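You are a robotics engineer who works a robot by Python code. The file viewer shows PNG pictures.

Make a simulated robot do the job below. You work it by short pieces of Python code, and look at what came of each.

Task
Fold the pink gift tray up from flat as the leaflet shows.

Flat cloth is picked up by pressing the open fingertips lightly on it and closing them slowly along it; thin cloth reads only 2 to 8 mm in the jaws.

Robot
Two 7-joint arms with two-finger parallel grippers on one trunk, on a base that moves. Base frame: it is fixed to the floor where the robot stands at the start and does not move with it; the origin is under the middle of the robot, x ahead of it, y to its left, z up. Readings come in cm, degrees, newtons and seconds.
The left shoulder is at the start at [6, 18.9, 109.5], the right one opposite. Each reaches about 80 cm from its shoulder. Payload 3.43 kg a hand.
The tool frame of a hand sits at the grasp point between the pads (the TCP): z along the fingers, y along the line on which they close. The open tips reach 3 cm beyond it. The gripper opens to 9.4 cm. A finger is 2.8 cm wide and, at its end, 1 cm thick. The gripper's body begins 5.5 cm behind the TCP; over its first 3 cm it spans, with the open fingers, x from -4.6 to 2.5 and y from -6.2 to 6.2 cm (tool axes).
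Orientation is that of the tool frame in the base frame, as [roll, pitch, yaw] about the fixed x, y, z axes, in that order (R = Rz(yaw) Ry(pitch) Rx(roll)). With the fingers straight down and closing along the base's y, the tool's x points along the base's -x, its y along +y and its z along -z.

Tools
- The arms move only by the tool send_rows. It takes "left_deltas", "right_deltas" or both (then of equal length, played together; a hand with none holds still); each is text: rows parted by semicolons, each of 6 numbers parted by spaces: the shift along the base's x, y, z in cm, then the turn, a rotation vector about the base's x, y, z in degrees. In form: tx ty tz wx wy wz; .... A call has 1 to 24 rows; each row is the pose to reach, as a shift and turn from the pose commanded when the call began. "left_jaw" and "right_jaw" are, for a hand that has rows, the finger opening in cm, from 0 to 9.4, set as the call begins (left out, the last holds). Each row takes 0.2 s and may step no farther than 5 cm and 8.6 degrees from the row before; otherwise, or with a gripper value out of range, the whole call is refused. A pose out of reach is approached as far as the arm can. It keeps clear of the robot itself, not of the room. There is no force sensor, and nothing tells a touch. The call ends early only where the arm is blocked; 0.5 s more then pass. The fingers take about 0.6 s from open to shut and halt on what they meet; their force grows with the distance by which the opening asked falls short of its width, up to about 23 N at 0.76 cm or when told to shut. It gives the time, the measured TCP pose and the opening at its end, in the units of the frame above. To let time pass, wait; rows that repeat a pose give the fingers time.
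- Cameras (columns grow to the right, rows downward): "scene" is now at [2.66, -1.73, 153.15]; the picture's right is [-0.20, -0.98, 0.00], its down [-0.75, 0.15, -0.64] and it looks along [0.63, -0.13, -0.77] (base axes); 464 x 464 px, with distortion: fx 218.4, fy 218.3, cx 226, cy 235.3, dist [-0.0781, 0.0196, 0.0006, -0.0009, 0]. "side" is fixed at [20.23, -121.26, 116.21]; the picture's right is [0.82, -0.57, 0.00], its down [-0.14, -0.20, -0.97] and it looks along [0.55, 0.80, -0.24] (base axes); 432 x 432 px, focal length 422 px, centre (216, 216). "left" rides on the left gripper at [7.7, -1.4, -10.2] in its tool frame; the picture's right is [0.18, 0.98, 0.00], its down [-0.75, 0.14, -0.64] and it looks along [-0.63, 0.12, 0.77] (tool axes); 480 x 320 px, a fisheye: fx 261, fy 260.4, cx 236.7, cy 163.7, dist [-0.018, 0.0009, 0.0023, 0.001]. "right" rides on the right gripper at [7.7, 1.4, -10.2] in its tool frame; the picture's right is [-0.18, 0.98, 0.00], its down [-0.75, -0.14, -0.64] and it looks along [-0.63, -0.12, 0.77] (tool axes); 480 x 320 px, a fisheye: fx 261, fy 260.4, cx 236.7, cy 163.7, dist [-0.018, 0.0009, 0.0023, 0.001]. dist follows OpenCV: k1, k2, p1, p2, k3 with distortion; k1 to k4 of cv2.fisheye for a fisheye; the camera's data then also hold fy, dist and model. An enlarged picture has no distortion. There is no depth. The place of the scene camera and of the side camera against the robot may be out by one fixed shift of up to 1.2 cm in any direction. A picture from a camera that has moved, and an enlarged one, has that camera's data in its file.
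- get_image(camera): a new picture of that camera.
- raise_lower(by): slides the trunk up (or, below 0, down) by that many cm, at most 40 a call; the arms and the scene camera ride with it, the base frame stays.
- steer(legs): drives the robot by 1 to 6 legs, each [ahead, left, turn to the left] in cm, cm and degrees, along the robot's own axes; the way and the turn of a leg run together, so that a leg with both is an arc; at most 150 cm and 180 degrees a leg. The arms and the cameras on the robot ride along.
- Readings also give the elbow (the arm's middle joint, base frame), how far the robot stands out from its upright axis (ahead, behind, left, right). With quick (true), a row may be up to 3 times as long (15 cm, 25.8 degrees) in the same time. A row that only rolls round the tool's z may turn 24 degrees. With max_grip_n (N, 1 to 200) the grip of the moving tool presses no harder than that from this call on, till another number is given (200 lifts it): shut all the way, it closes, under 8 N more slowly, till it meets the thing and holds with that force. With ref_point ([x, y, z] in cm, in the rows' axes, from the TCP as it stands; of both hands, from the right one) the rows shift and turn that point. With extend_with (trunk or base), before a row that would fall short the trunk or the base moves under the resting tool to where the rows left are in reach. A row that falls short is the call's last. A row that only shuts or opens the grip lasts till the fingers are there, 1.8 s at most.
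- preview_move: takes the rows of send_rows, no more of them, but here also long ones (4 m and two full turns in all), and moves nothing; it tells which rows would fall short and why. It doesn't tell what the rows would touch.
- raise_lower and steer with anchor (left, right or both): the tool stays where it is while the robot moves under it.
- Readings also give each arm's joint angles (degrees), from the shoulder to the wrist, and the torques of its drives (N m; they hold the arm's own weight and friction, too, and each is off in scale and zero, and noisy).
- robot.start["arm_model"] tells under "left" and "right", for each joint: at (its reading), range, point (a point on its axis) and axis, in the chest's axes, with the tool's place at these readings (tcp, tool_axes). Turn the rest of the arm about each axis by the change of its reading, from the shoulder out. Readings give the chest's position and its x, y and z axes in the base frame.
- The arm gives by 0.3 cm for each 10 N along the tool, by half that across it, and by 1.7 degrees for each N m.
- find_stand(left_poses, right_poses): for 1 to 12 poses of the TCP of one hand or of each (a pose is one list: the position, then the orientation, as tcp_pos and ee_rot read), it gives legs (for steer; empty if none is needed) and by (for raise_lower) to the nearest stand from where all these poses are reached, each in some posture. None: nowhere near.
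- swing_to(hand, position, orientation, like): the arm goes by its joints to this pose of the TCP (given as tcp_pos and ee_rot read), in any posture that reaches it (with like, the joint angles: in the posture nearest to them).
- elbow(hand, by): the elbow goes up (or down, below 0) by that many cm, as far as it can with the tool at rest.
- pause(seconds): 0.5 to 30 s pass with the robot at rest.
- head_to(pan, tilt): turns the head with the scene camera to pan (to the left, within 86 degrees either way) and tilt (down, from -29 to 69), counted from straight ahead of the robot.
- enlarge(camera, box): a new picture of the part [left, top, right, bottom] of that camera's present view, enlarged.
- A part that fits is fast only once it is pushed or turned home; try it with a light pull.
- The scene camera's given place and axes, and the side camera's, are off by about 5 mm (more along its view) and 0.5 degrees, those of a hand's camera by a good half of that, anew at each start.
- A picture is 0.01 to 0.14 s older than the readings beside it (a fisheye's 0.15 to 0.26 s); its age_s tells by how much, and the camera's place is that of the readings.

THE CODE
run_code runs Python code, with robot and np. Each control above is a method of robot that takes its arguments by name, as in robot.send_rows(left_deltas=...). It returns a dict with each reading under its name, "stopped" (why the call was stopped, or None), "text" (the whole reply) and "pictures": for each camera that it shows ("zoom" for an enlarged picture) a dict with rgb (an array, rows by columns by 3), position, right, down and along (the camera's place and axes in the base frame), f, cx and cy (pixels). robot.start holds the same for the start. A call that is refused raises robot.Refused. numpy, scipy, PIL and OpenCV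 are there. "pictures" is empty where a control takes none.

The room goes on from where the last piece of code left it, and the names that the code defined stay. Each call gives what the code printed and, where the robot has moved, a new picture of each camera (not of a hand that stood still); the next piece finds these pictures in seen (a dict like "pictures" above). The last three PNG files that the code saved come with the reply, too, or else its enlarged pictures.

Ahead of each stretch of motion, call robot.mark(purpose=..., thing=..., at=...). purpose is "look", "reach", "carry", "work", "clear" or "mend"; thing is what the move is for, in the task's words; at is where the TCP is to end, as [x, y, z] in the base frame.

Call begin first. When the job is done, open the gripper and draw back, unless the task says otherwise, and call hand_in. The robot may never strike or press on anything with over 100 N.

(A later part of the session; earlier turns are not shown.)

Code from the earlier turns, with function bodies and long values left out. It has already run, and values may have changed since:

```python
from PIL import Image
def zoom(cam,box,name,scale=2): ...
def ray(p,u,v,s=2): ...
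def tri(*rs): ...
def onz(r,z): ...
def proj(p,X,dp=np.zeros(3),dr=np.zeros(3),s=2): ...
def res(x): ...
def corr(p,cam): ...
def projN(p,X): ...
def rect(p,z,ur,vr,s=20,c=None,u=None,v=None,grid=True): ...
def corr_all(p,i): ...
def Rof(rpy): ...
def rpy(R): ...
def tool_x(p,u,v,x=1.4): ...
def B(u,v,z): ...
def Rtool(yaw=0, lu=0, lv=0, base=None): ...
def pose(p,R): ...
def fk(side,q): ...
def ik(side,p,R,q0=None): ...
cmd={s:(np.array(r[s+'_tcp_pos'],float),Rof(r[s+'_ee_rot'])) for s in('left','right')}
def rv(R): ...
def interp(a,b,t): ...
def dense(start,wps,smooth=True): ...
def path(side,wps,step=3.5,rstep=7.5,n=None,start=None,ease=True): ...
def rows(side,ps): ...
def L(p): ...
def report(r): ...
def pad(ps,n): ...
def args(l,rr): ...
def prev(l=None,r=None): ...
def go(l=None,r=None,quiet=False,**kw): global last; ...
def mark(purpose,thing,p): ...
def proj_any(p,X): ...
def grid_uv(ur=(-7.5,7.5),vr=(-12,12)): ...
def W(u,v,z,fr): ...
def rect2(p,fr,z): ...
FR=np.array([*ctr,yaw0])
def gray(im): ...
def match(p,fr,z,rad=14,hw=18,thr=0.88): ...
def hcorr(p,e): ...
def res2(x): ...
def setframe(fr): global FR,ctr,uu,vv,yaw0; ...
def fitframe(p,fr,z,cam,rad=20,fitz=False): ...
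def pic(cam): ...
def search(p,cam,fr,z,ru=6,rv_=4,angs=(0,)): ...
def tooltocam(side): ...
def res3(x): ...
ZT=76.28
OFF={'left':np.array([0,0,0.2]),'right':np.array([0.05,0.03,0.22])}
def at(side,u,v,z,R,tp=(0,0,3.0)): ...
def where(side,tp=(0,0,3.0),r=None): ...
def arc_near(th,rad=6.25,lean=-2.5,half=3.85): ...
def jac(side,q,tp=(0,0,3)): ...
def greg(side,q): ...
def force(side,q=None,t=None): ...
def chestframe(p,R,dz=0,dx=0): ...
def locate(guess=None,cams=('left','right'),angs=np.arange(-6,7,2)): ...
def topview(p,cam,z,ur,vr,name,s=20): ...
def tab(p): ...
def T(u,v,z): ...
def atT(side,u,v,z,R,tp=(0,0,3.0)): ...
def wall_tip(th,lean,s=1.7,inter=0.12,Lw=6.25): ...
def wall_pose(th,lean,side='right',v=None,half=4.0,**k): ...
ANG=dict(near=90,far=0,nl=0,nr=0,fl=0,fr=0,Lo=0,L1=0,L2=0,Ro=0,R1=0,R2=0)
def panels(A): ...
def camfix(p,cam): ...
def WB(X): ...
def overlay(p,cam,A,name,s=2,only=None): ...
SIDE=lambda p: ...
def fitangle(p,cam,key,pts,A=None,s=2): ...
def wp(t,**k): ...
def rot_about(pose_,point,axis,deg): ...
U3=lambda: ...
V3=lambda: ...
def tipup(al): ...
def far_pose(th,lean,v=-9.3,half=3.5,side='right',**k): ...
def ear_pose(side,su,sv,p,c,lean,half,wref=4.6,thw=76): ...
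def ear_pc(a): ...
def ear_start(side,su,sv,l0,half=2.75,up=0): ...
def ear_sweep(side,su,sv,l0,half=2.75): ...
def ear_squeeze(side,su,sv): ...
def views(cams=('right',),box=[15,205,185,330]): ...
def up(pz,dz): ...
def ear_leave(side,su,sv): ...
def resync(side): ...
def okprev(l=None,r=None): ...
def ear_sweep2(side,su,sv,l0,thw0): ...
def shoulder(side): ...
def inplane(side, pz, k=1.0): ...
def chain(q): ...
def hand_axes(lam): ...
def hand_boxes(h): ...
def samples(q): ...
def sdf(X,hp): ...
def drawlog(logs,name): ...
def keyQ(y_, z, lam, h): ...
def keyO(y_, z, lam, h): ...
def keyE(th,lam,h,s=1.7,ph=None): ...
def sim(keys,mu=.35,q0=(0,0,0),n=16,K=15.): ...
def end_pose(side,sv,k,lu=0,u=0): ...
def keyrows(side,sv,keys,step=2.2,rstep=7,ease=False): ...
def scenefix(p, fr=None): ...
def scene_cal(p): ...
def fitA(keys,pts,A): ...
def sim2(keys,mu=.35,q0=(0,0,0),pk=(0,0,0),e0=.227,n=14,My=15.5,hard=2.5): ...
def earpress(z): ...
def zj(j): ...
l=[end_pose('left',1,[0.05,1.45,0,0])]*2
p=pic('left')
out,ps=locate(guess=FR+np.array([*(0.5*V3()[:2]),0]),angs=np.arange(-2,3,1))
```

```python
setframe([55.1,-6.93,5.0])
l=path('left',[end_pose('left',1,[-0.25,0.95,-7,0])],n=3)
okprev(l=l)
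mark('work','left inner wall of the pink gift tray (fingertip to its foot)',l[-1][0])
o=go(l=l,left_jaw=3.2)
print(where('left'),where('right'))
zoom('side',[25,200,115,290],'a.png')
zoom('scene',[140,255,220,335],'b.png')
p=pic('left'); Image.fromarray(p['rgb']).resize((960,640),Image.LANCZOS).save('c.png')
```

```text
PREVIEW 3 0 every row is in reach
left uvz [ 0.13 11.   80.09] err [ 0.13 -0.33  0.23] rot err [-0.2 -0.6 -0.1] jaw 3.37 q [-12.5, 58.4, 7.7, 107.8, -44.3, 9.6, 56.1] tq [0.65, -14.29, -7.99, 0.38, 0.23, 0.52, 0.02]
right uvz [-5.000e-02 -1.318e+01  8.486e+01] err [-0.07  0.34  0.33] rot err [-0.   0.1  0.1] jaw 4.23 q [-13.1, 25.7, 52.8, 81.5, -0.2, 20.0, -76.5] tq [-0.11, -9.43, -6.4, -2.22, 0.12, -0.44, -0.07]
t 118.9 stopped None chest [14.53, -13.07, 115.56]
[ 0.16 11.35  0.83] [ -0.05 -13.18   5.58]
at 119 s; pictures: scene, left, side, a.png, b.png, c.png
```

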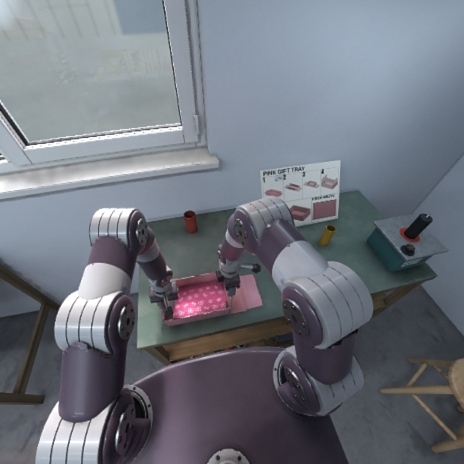

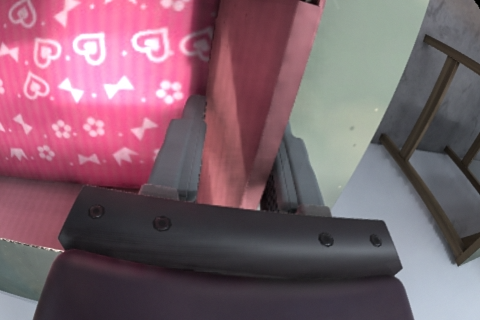

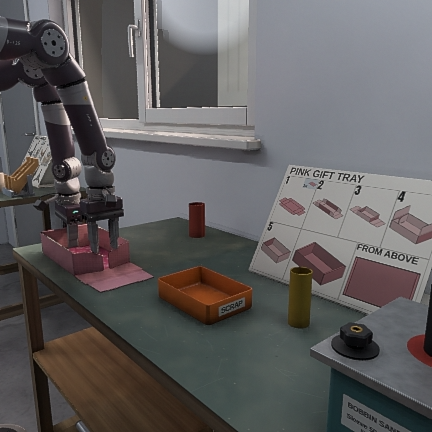

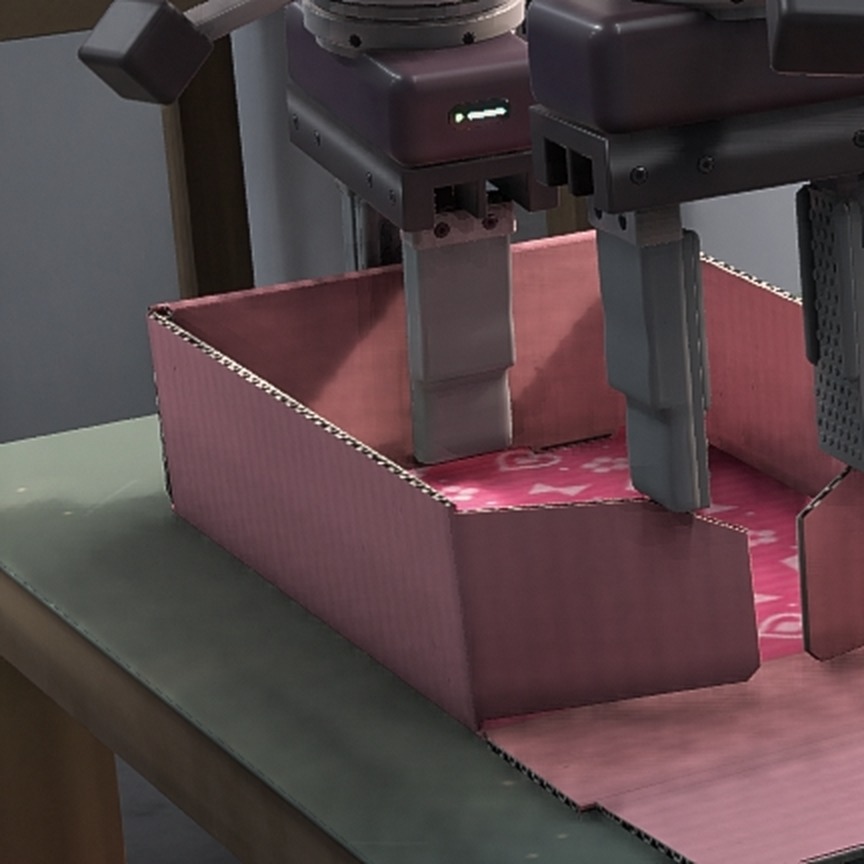

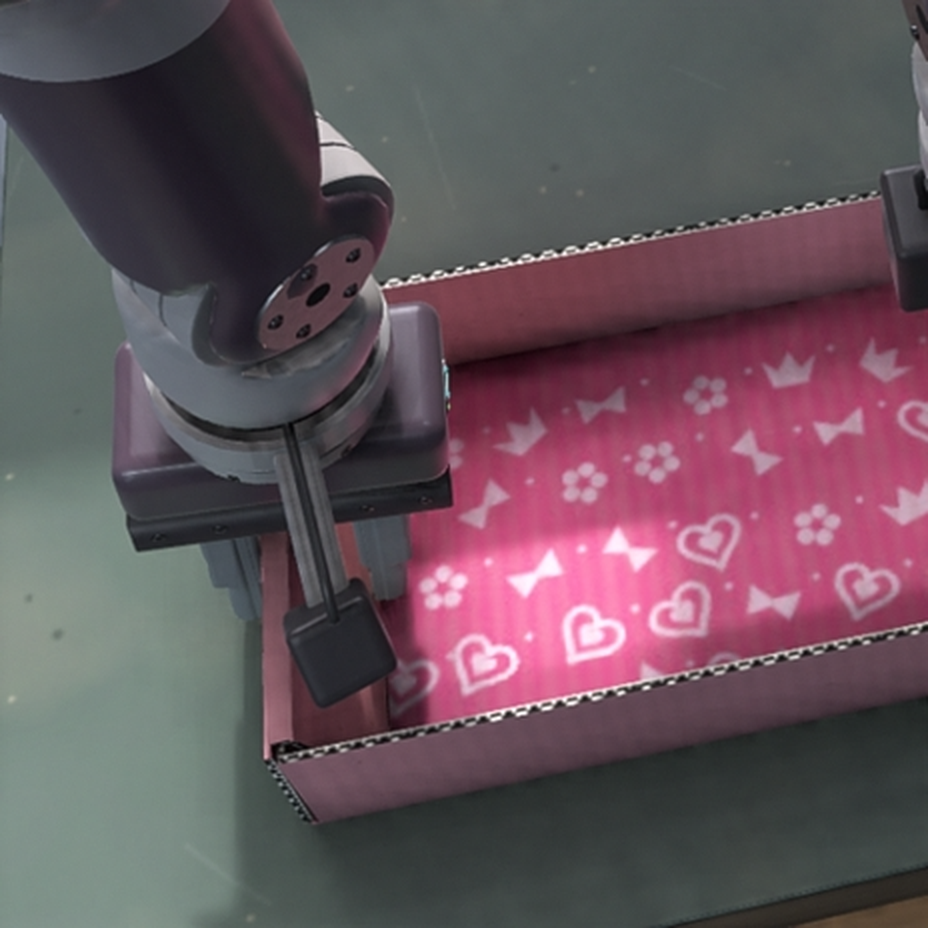

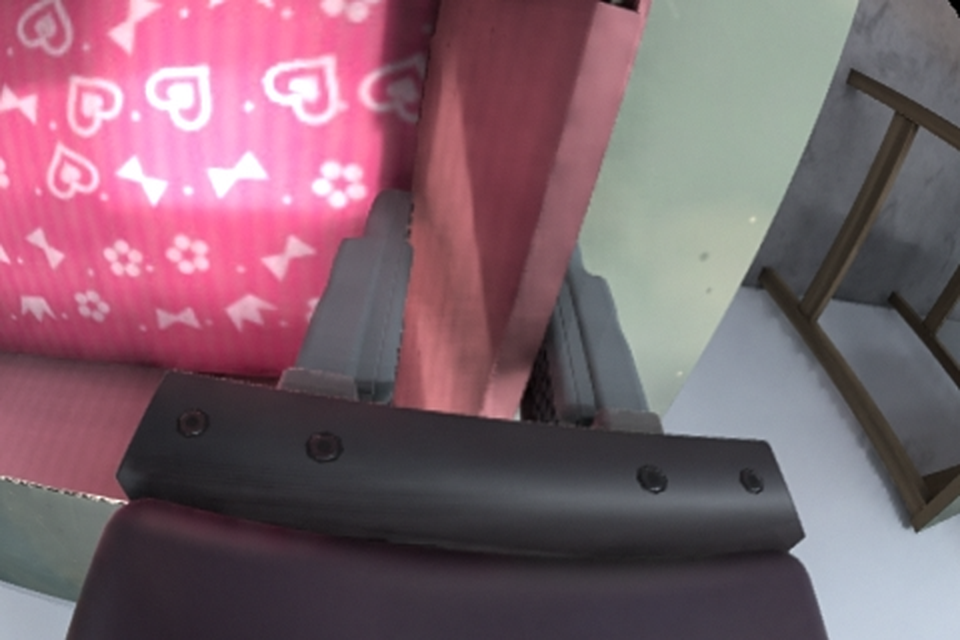

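```python
l=[end_pose('left',1,[0.3,1.0,-7,0])]*3
okprev(l=l)
mark('work','left inner wall of the pink gift tray (press it home)',l[-1][0])
o=go(l=l,left_jaw=0,max_grip_n=30)
print(where('left'),where('right'))
zoom('side',[25,200,115,290],'a.png')
zoom('scene',[140,255,220,335],'b.png')
p=pic('left'); Image.fromarray(p['rgb']).resize((960,640),Image.LANCZOS).save('c.png')
```

```text
PREVIEW 3 0 every row is in reach
left uvz [ 0.1  11.92 80.4 ] err [0.1  0.03 0.49] rot err [-1.4 -0.5  0.1] jaw 1.51 q [-10.8, 58.8, 6.4, 109.2, -42.3, 8.4, 52.6] tq [-0.96, -12.28, -6.48, 0.26, 0.16, 0.44, -0.09]
right uvz [ -0.14 -13.2   84.91] err [-0.16  0.32  0.38] rot err [-0.1 -0.   0.1] jaw 4.26 q [-13.1, 25.8, 52.8, 81.4, -0.2, 20.0, -76.6] tq [-0.29, -8.84, -6.13, -1.89, 0.07, 0.06, -0.01]
t 120.2 stopped None chest [14.65, -12.98, 115.56]
[ 0.12 12.21  1.13] [ -0.14 -13.2    5.63]
at 120 s; pictures: scene, left, side, a.png, b.png, c.png
```

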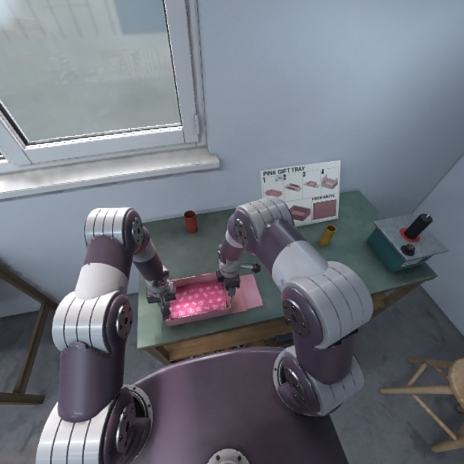

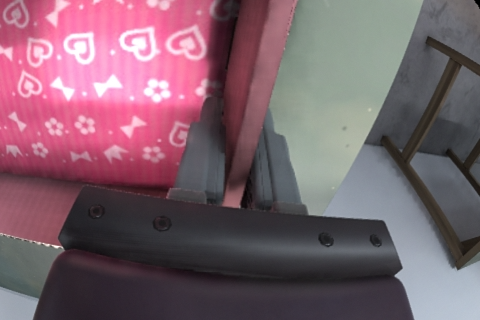

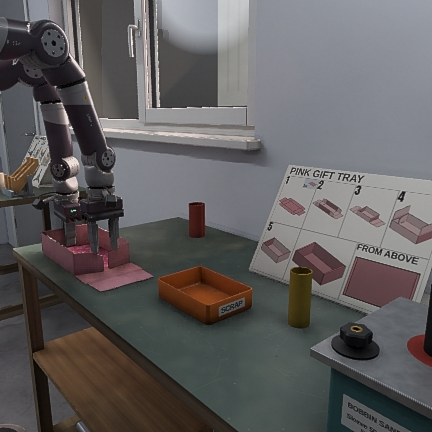

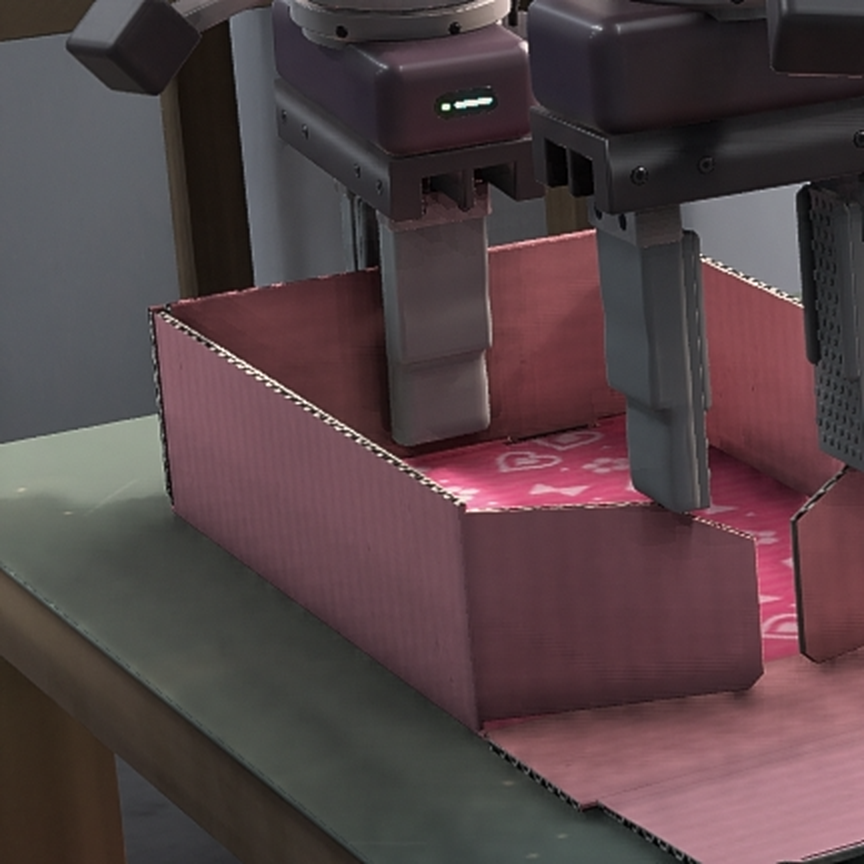

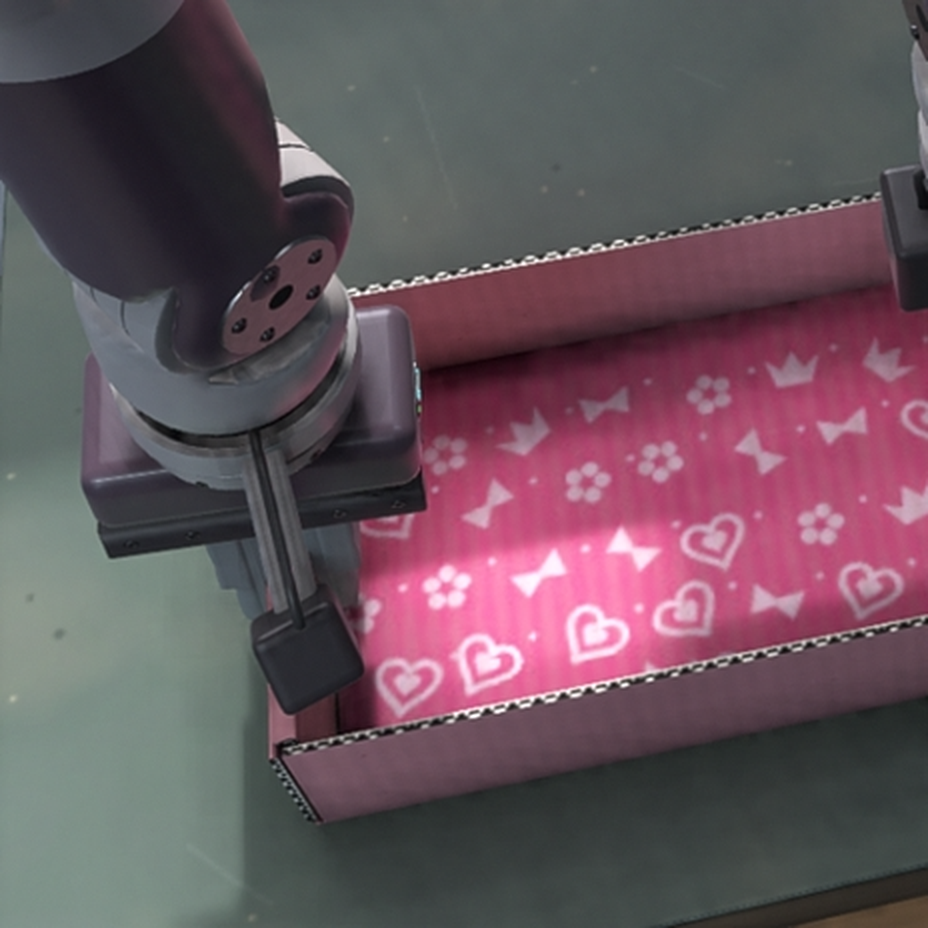

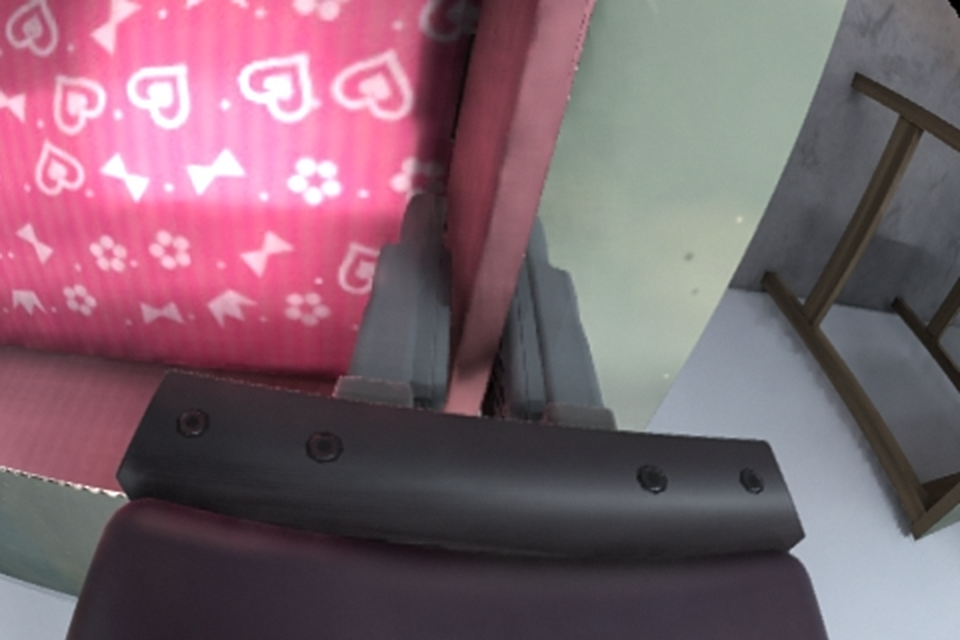

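```python
zoom('side',[65,230,100,265],'a.png')
zoom('scene',[155,295,190,330],'b.png')
zoom('left',[170,0,310,140],'c.png')
```

```text
at 120 s; pictures: a.png, b.png, c.png
```

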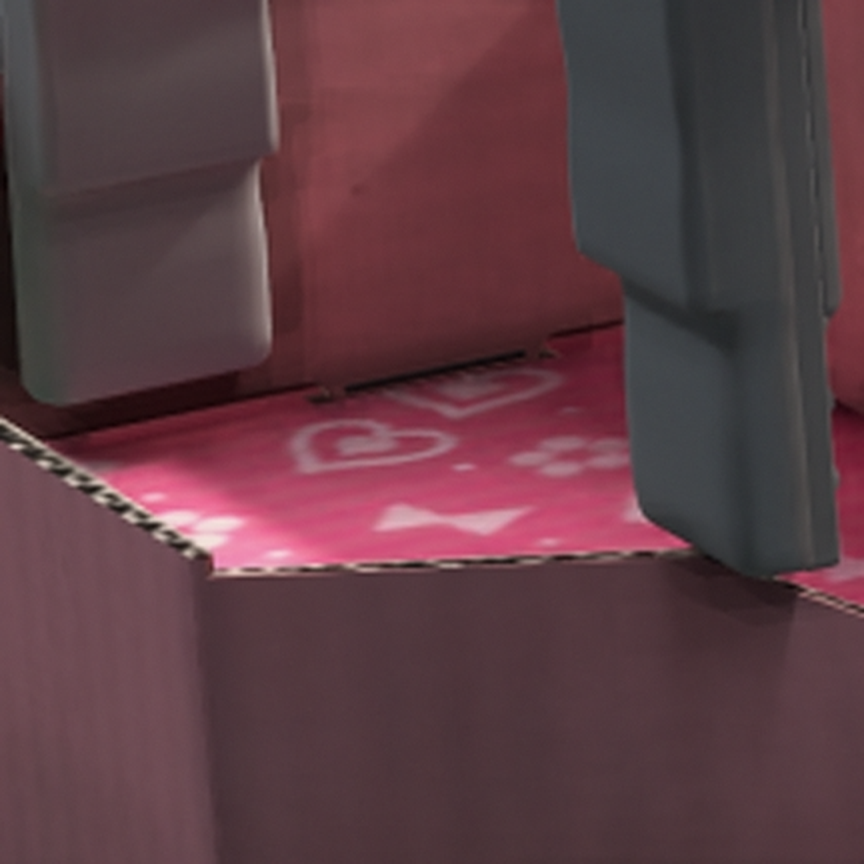

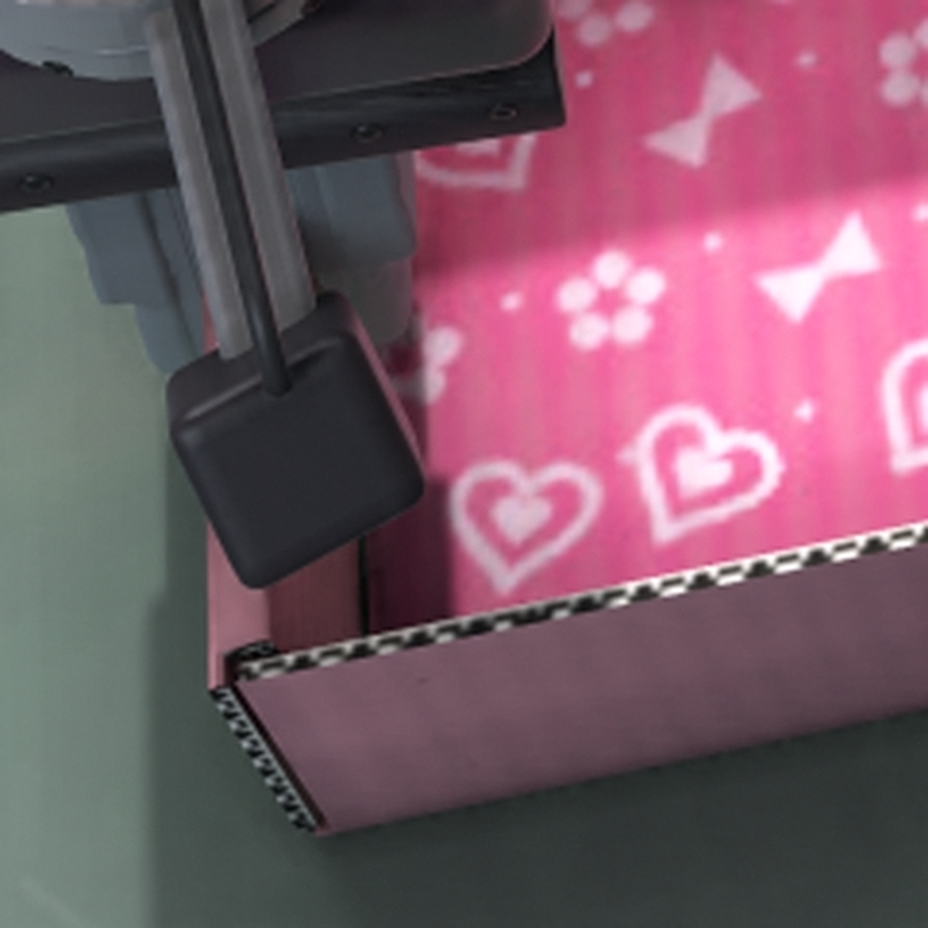

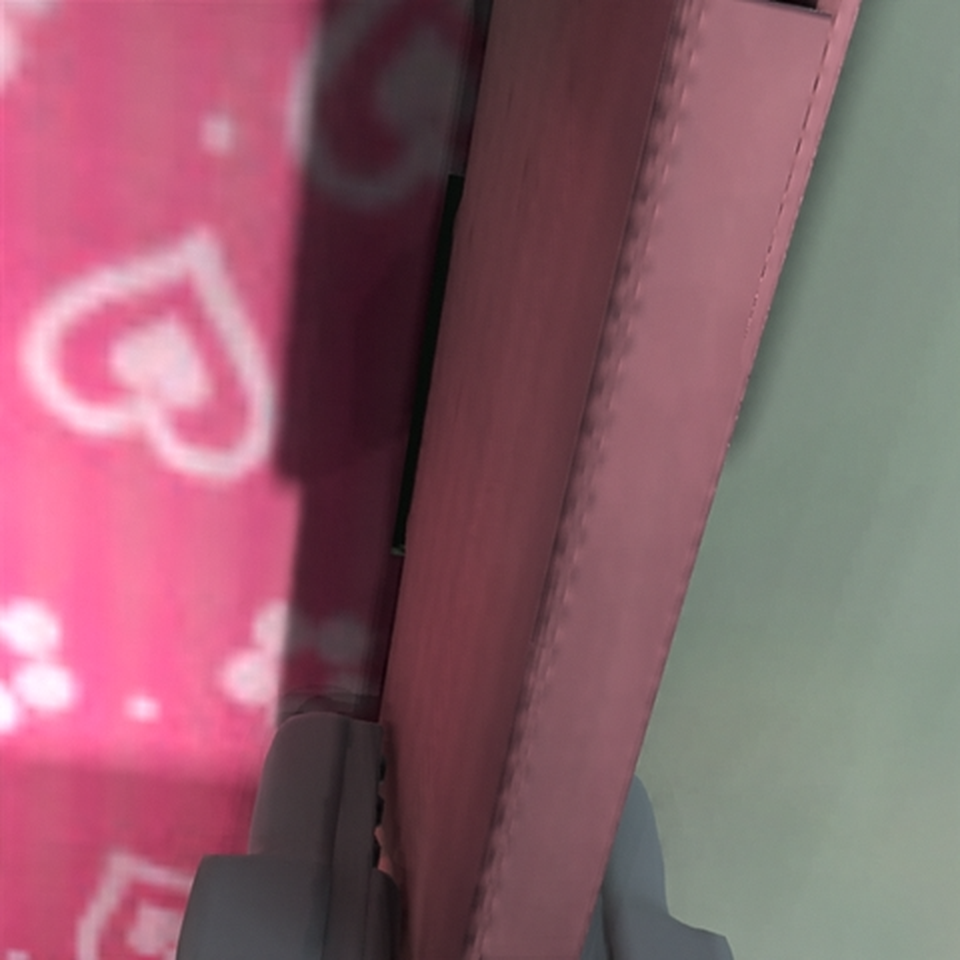

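```python
out,ps=locate(angs=np.arange(-2,3,1))
for c,f in out.items(): print(c, L(np.array([f[0],f[1],0]))[:2].round(2), f[2])
zoom('side',[35,222,75,262],'a.png')
A2=dict(ANG,near=90,far=90,nl=90,fl=90,nr=68,fr=72,Lo=90,L1=90,L2=90)
pz=robot.enlarge(camera='side',box=[20,195,150,325])['pictures']['zoom']
overlay(pz,'side',A2,'b.png',only=['near','far','nr','fr','L2'])
overlay(ps['right'],'right',A2,'c.png',only=['near','far','nr','fr','Ro'])
```

```text
left n 90 frame [55.15 -6.82  4.68] z 75.94 rms 0.29
right n 36 frame [55.14 -6.59  4.96] z 75.94 rms 0.16
left [0.06 0.1 ] 4.682274636293914
right [0.06 0.34] 4.956709278128556
at 120 s; pictures: a.png, b.png, c.png
```

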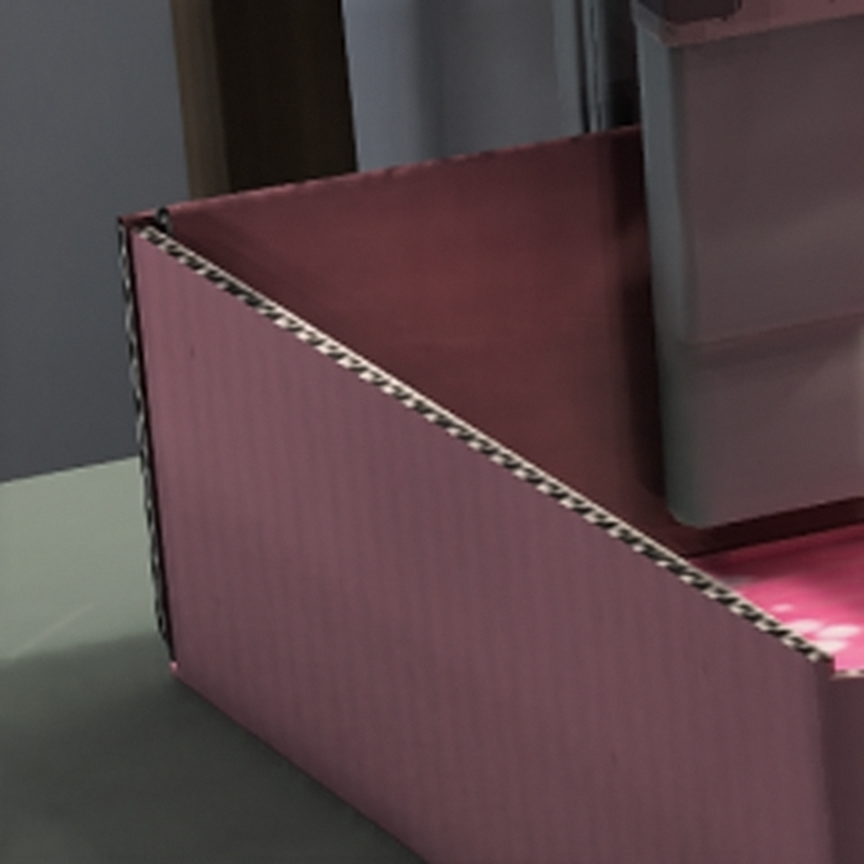

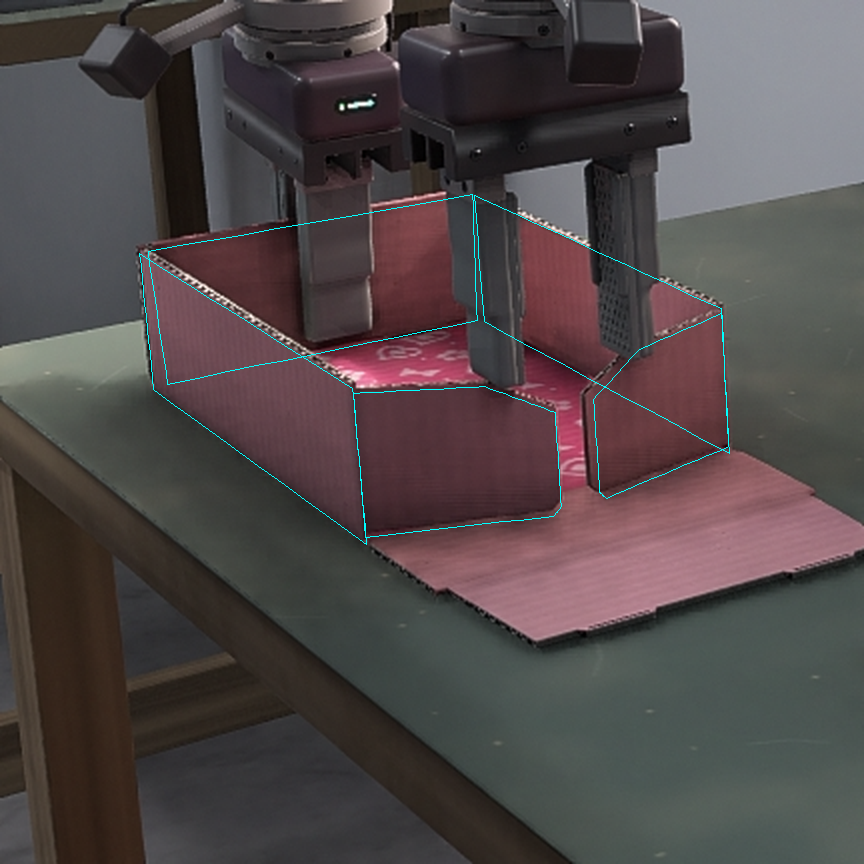

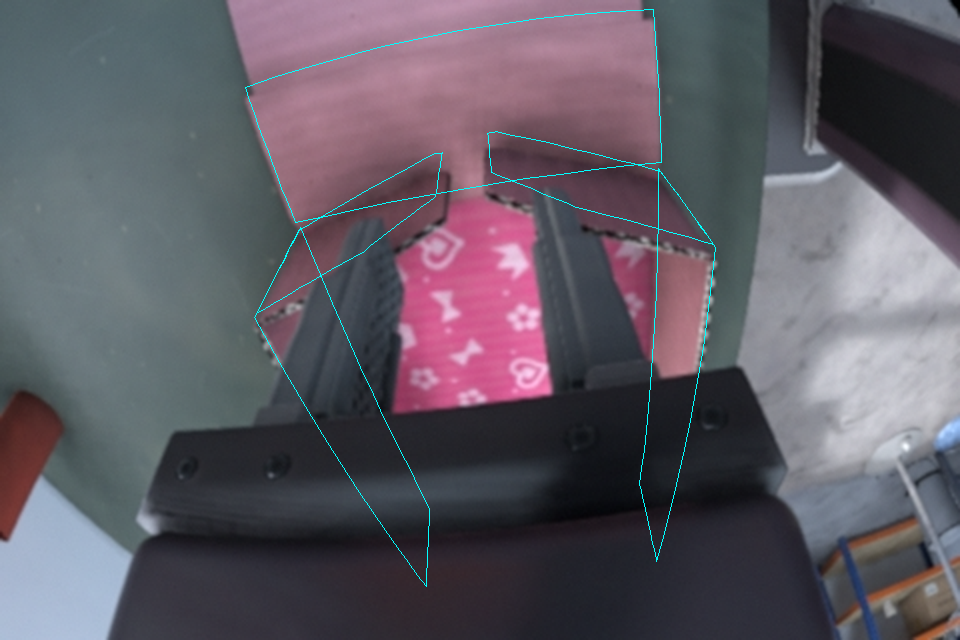

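```python
setframe([55.15,-6.8,4.8])
l=path('left',[end_pose('left',1,[-0.05,2.2,-1,0])],n=2)
okprev(l=l)
mark('reach','top of the left end wall of the pink gift tray',end_pose('left',1,[-0.05,7.3,0,0])[0])
o=go(l=l,left_jaw=3.0)
print(where('left'),where('right'))
zoom('side',[65,230,100,265],'a.png')
zoom('side',[35,222,75,262],'b.png')
zoom('left',[170,0,310,140],'c.png')
```

```text
PREVIEW 2 0 every row is in reach
left uvz [ 0.12 11.58 81.42] err [ 0.12 -0.27  0.29] rot err [-0.2 -0.4  0.1] jaw 3.01 q [-8.2, 62.4, -4.6, 116.7, -10.7, 5.1, 18.3] tq [0.19, -15.83, -7.65, 0.05, 0.24, -0.04, -0.05]
right uvz [ -0.15 -13.35  84.91] err [-0.16  0.29  0.38] rot err [-0.   0.1  0.1] jaw 4.26 q [-13.1, 25.6, 52.8, 81.5, -0.2, 19.9, -76.6] tq [-0.15, -9.18, -6.16, -1.9, 0.07, -0.08, 0.0]
t 121.0 stopped None chest [14.58, -13.06, 115.55]
[ 0.14 11.62  2.14] [ -0.15 -13.35   5.63]
at 121 s; pictures: scene, left, side, a.png, b.png, c.png
```

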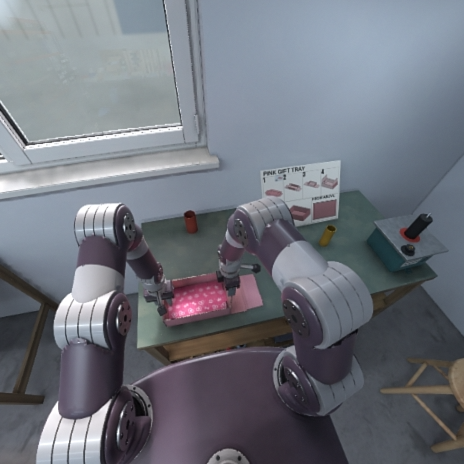

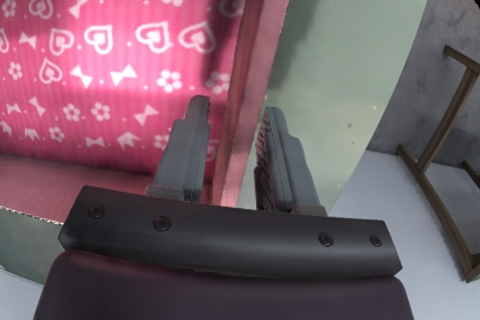

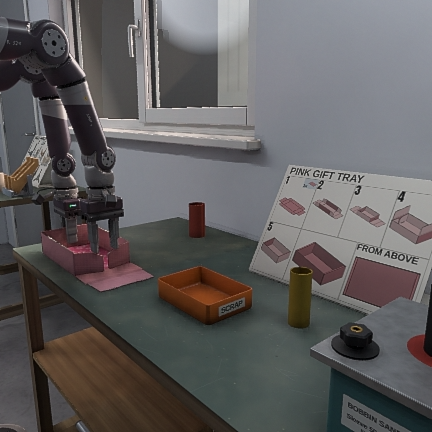

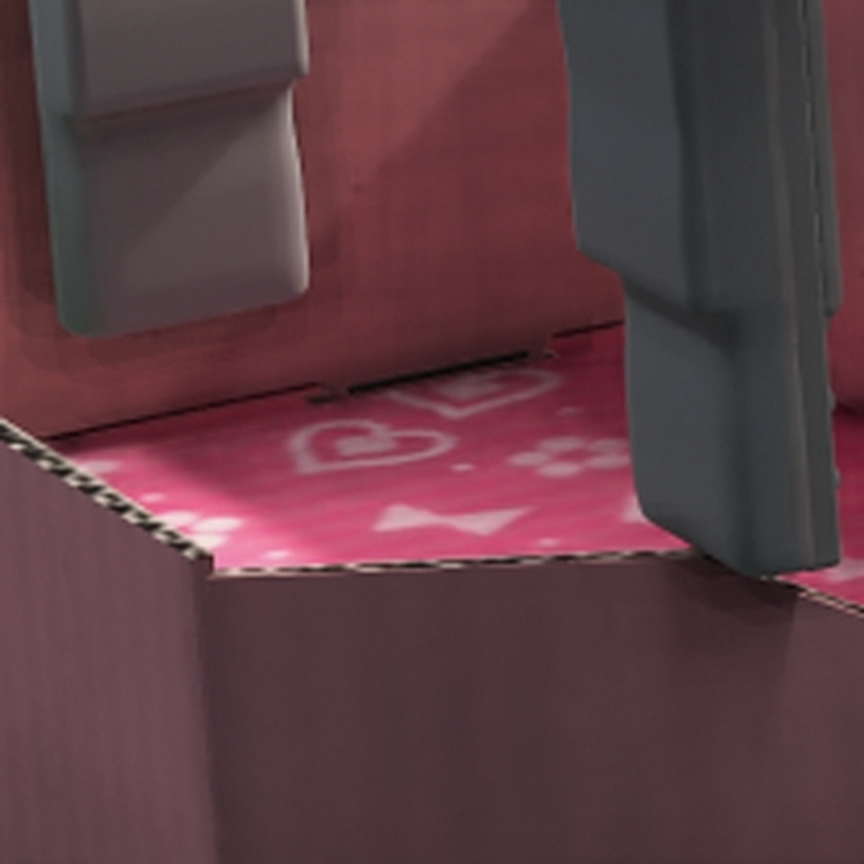

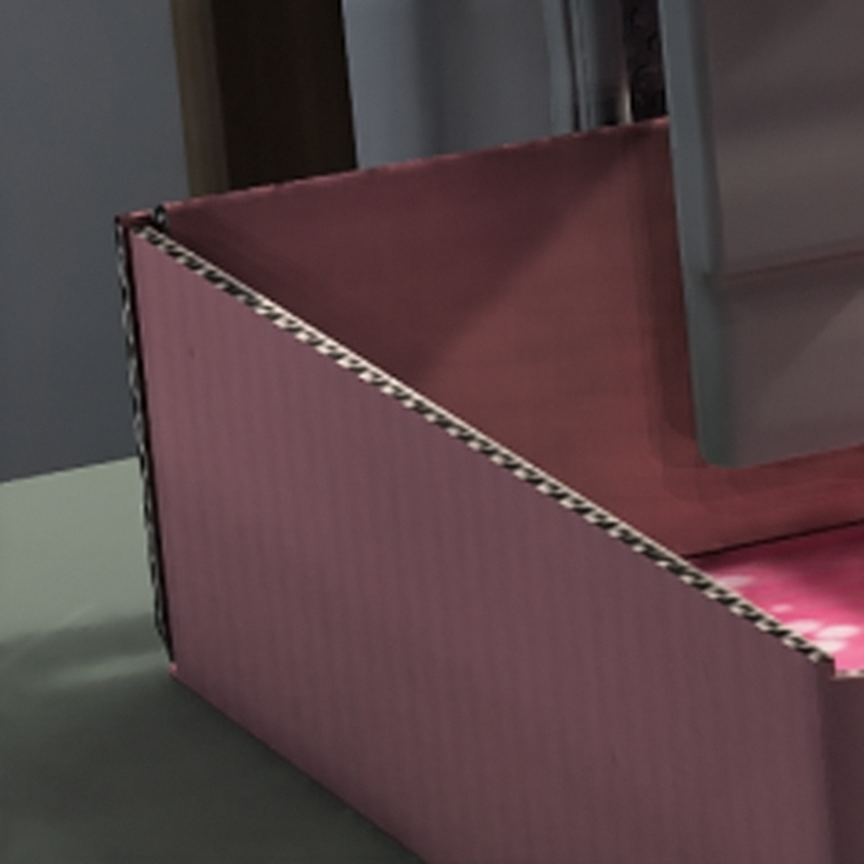

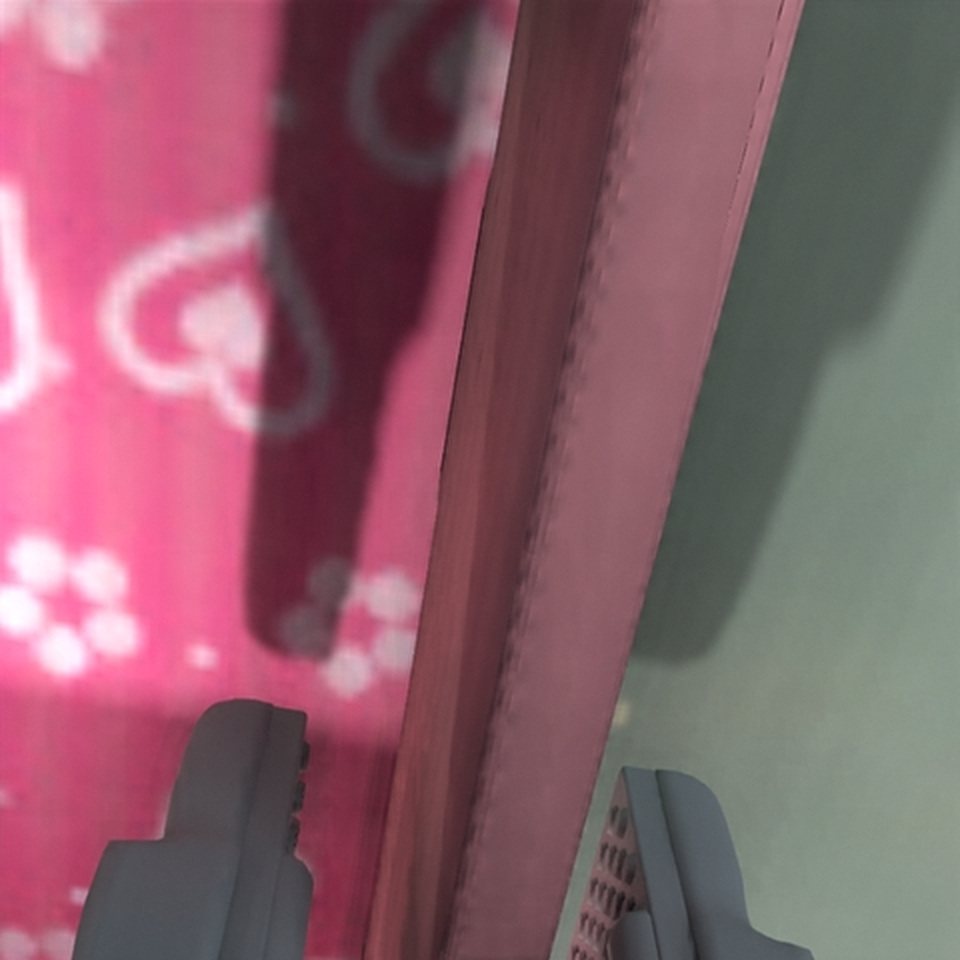

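```python
l=path('left',[end_pose('left',1,[0.0,6.9,0,0]),end_pose('left',1,[-0.5,7.6,0,0]),end_pose('left',1,[-1.8,7.6,0,0]),end_pose('left',1,[-2.3,7.0,0,0])],step=2.2)
l+=[end_pose('left',1,[-2.3,z,0,0]) for z in (6.5,6.1,5.8,5.8)]
okprev(l=l)
mark('work','top of the left end wall of the pink gift tray (press it down)',l[-1][0])
o=go(l=l)
print(where('left'),where('right'))
zoom('side',[65,230,100,265],'a.png')
zoom('side',[35,222,75,262],'b.png')
p=pic('left'); Image.fromarray(p['rgb']).resize((960,640),Image.LANCZOS).save('c.png')
```

```text
PREVIEW 9 0 every row is in reach
left uvz [1.000e-02 9.490e+00 8.552e+01] err [ 0.01 -0.16  0.79] rot err [ 0.5 -0.5  0.1] jaw 3.01 q [-11.3, 55.7, -5.8, 119.6, -3.8, 10.1, 14.7] tq [0.11, -8.19, -4.57, -0.33, 0.28, -0.42, 0.09]
right uvz [-4.000e-02 -1.335e+01  8.495e+01] err [-0.05  0.29  0.42] rot err [ 0.  -0.   0.1] jaw 4.28 q [-13.1, 26.0, 52.8, 81.2, -0.1, 20.0, -76.6] tq [0.05, -8.64, -6.0, -1.59, 0.11, 0.32, -0.05]
t 122.9 stopped None chest [14.51, -13.13, 115.62]
[0.04 9.52 6.24] [ -0.04 -13.35   5.67]
at 123 s; pictures: scene, left, side, a.png, b.png, c.png
```

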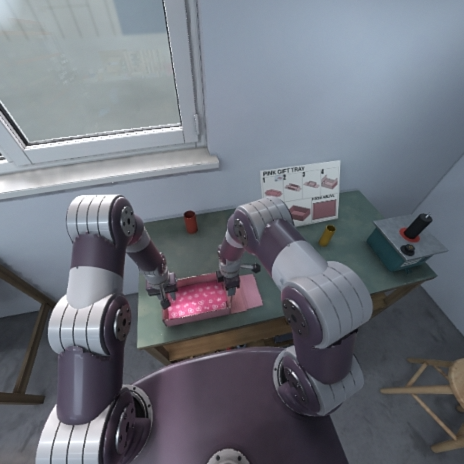

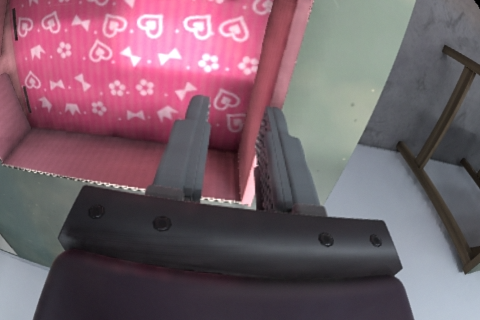

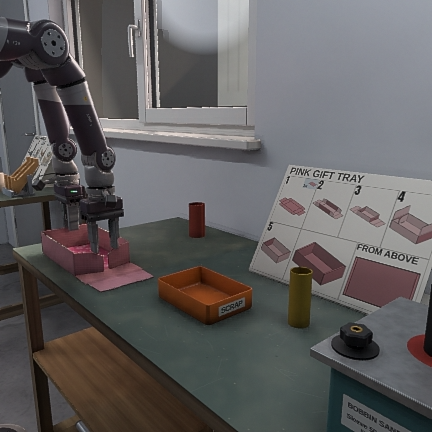

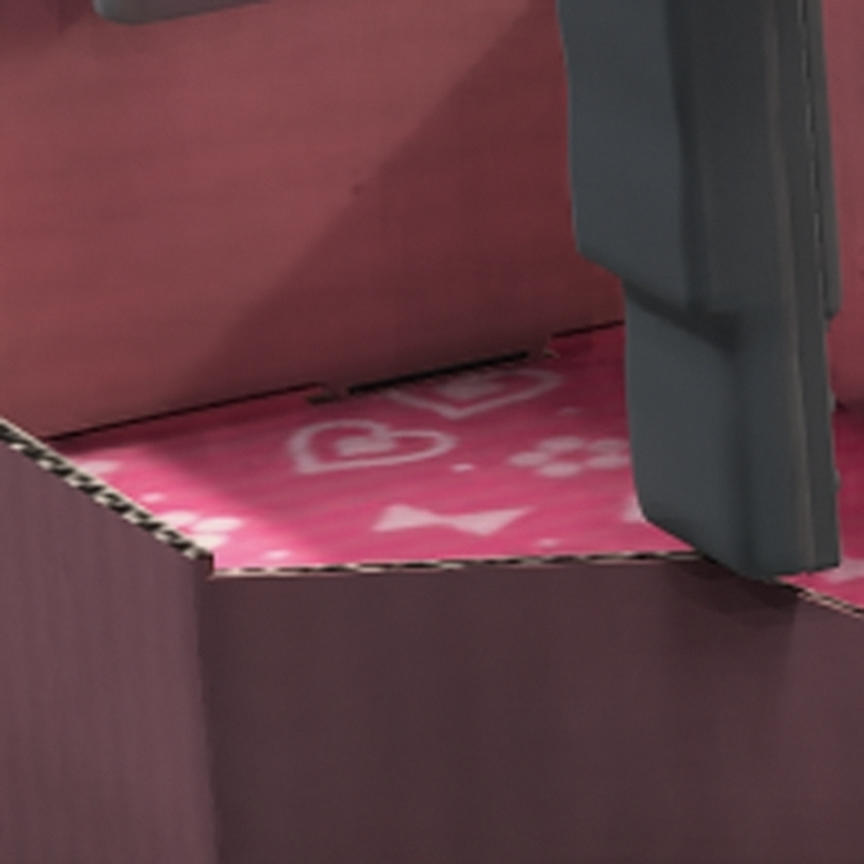

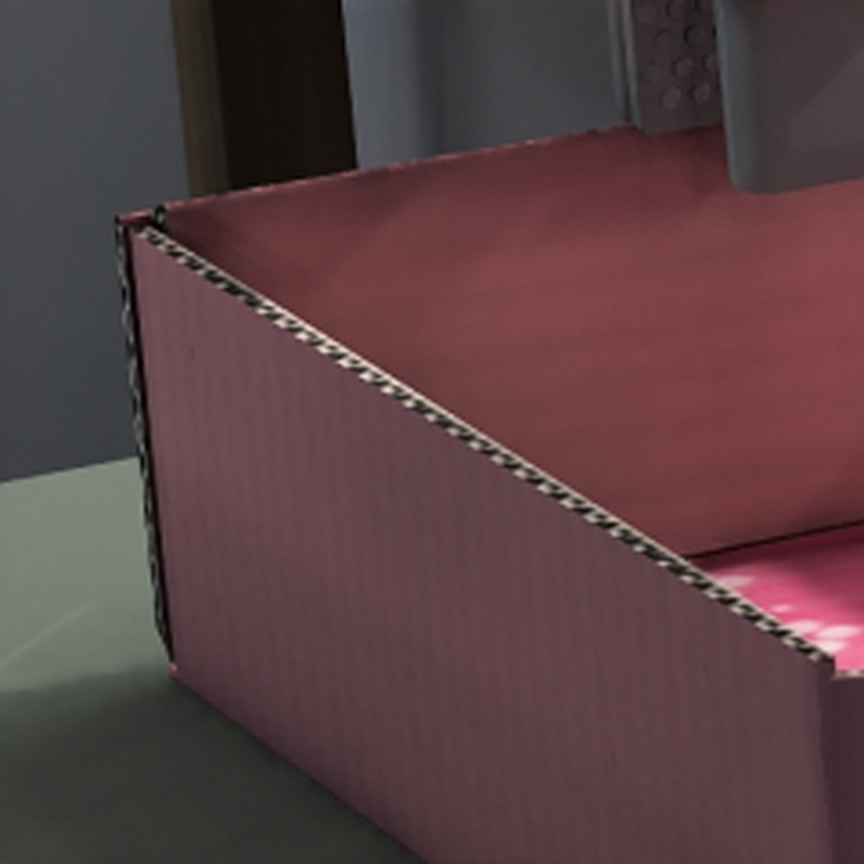

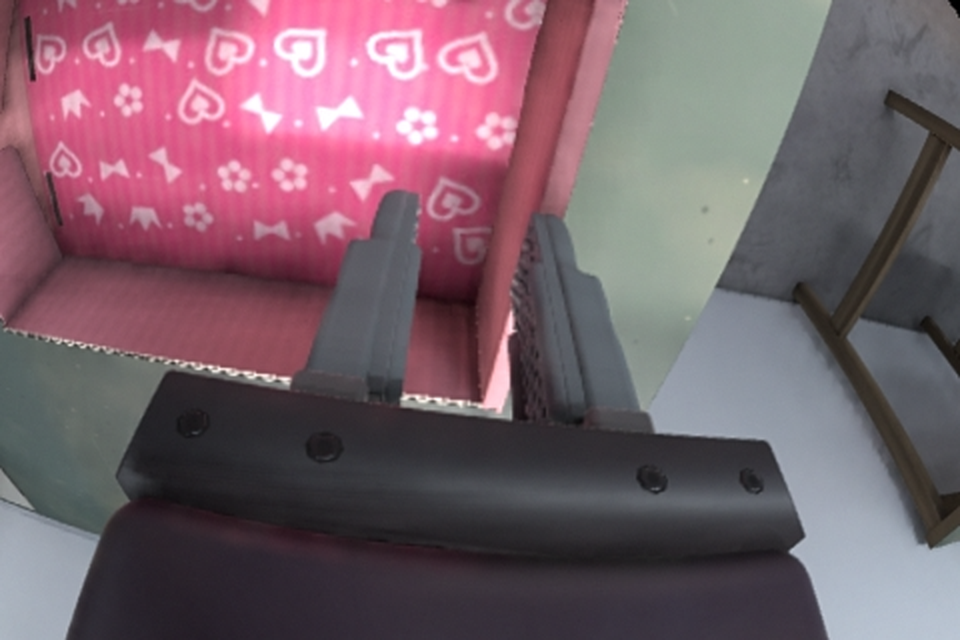

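```python
def tiltpose(pz,tau):   # tray tilted about its left bottom edge, right end up
    return rot_about(pz,B(0,12.3,ZT-0.3),U3(),-tau)
print(L(tiltpose((B(0,-25.35,ZT),np.eye(3)),11)[0])-[0,0,ZT])
def keyEdge(a,lam,h,s=2.0,rad=13.15,gap=0):
    e=rad*np.array([np.cos(np.radians(a)),np.sin(np.radians(a))]); A,Bx=hand_axes(lam)
    return keyQ(*(e-s*Bx+gap*A),lam,h)
hR=2.5
ready=end_pose('right',-1,keyQ(14.3,5.4,30,hR))
lift=[(11,keyEdge(0,41,hR,2.1,13.2,0.1)),(9,keyEdge(12,40,hR,2.0)),(6,keyEdge(25,38,hR,1.9)),(3,keyEdge(38,36,hR,1.8,13.1)),(0,keyEdge(52,33,hR,1.6,13.05)),
      (0,keyQ(4.9,10.6,33,hR)),(0,keyQ(2.2,11.4,33,hR)),(0,keyQ(-0.4,11.4,32,hR)),(0,keyQ(-2.3,10.7,30,hR)),(0,keyQ(-3.7,9.6,26,hR)),(0,keyQ(-4.6,8.3,22,hR)),(0,keyQ(-5.0,7.0,17,hR))]
for tau,k in lift:
    pz=tiltpose(end_pose('right',-1,k),tau); A,Bx=hand_axes(k[2])
    print(tau,np.round(k,2),'Q',(np.array(k[:2])-(hR+1.1)*A).round(2),'outer pad',(np.array(k[:2])+hR*A).round(2),'low corner z',round((pz[0]+pz[1]@[0,-3.6,3]+OFF['right'])[2]-ZT,2))
c=cmd['right']
r=path('right',[up(c,1.6),ready],step=4,rstep=8)
print(len(r))
prev(r=r+[tiltpose(end_pose('right',-1,k),tau) for tau,k in lift][:24-len(r)])
prev(r=r[3::4]+[r[-1]]+[tiltpose(end_pose('right',-1,k),tau) for tau,k in lift]+[end_pose('right',-1,k) for k in (keyO(0.5,4.6,14,hR),keyO(0.5,2.1,8,hR),[-0.6,1.05,-7,0])])
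for mu in (.35,.8):
    lg=sim2([keyEdge(0,41,hR,2.1,13.2,1.0)]+[k for _,k in lift[:8]],mu=mu)
    print(mu,[(np.degrees(q[:3]).round(0).tolist(),round(f,1)) for hp,q,f in lg])
```

```text
[-2.63864888e-15 -2.46010208e+01  7.17844683e+00]
11 [14.61 -4.01 41.    2.5 ] Q [11.9  -1.65] outer pad [16.5  -5.65] low corner z 1.57
9 [14.33 -1.11 40.    2.5 ] Q [11.58  1.2 ] outer pad [16.25 -2.72] low corner z 2.97
6 [13.59  1.84 38.    2.5 ] Q [10.75  4.06] outer pad [15.56  0.3 ] low corner z 3.75
3 [12.18  4.49 36.    2.5 ] Q [9.26 6.61] outer pad [14.2   3.02] low corner z 4.29
0 [10.18  6.98 33.    2.5 ] Q [7.16 8.94] outer pad [12.28  5.62] low corner z 4.87
0 [ 7.92  8.64 33.    2.5 ] Q [ 4.9 10.6] outer pad [10.02  7.28] low corner z 6.53
0 [ 5.22  9.44 33.    2.5 ] Q [ 2.2 11.4] outer pad [7.32 8.08] low corner z 7.33
0 [ 2.65  9.49 32.    2.5 ] Q [-0.4 11.4] outer pad [4.77 8.17] low corner z 7.43
0 [ 0.82  8.9  30.    2.5 ] Q [-2.3 10.7] outer pad [2.98 7.65] low corner z 6.95
0 [-0.46  8.02 26.    2.5 ] Q [-3.7  9.6] outer pad [1.78 6.93] low corner z 6.29
0 [-1.26  6.95 22.    2.5 ] Q [-4.6  8.3] outer pad [1.06 6.01] low corner z 5.45
0 [-1.56  5.95 17.    2.5 ] Q [-5.  7.] outer pad [0.83 5.22] low corner z 4.74
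14
PREVIEW 0 24 every row is in reach
PREVIEW 0 19 every row is in reach
0.35 [([0.0, 0.0, 0.0], np.float64(0.0)), ([9.0, 5.0, 4.0], np.float64(0.7)), ([19.0, 7.0, 6.0], np.float64(1.0)), ([32.0, 7.0, 6.0], np.float64(1.1)), ([47.0, 6.0, 6.0], np.float64(1.2)), ([60.0, 7.0, 6.0], np.float64(1.3)), ([74.0, 7.0, 6.0], np.float64(1.4)), ([87.0, 7.0, 6.0], np.float64(1.6))]
0.8 [([0.0, 0.0, 0.0], np.float64(0.0)), ([9.0, 4.0, 4.0], np.float64(0.6)), ([19.0, 7.0, 6.0], np.float64(0.9)), ([32.0, 7.0, 6.0], np.float64(1.0)), ([47.0, 6.0, 5.0], np.float64(1.2)), ([60.0, 6.0, 6.0], np.float64(1.2)), ([74.0, 7.0, 6.0], np.float64(1.3)), ([87.0, 7.0, 6.0], np.float64(1.6))]
at 123 s; pictures: scene, side
```

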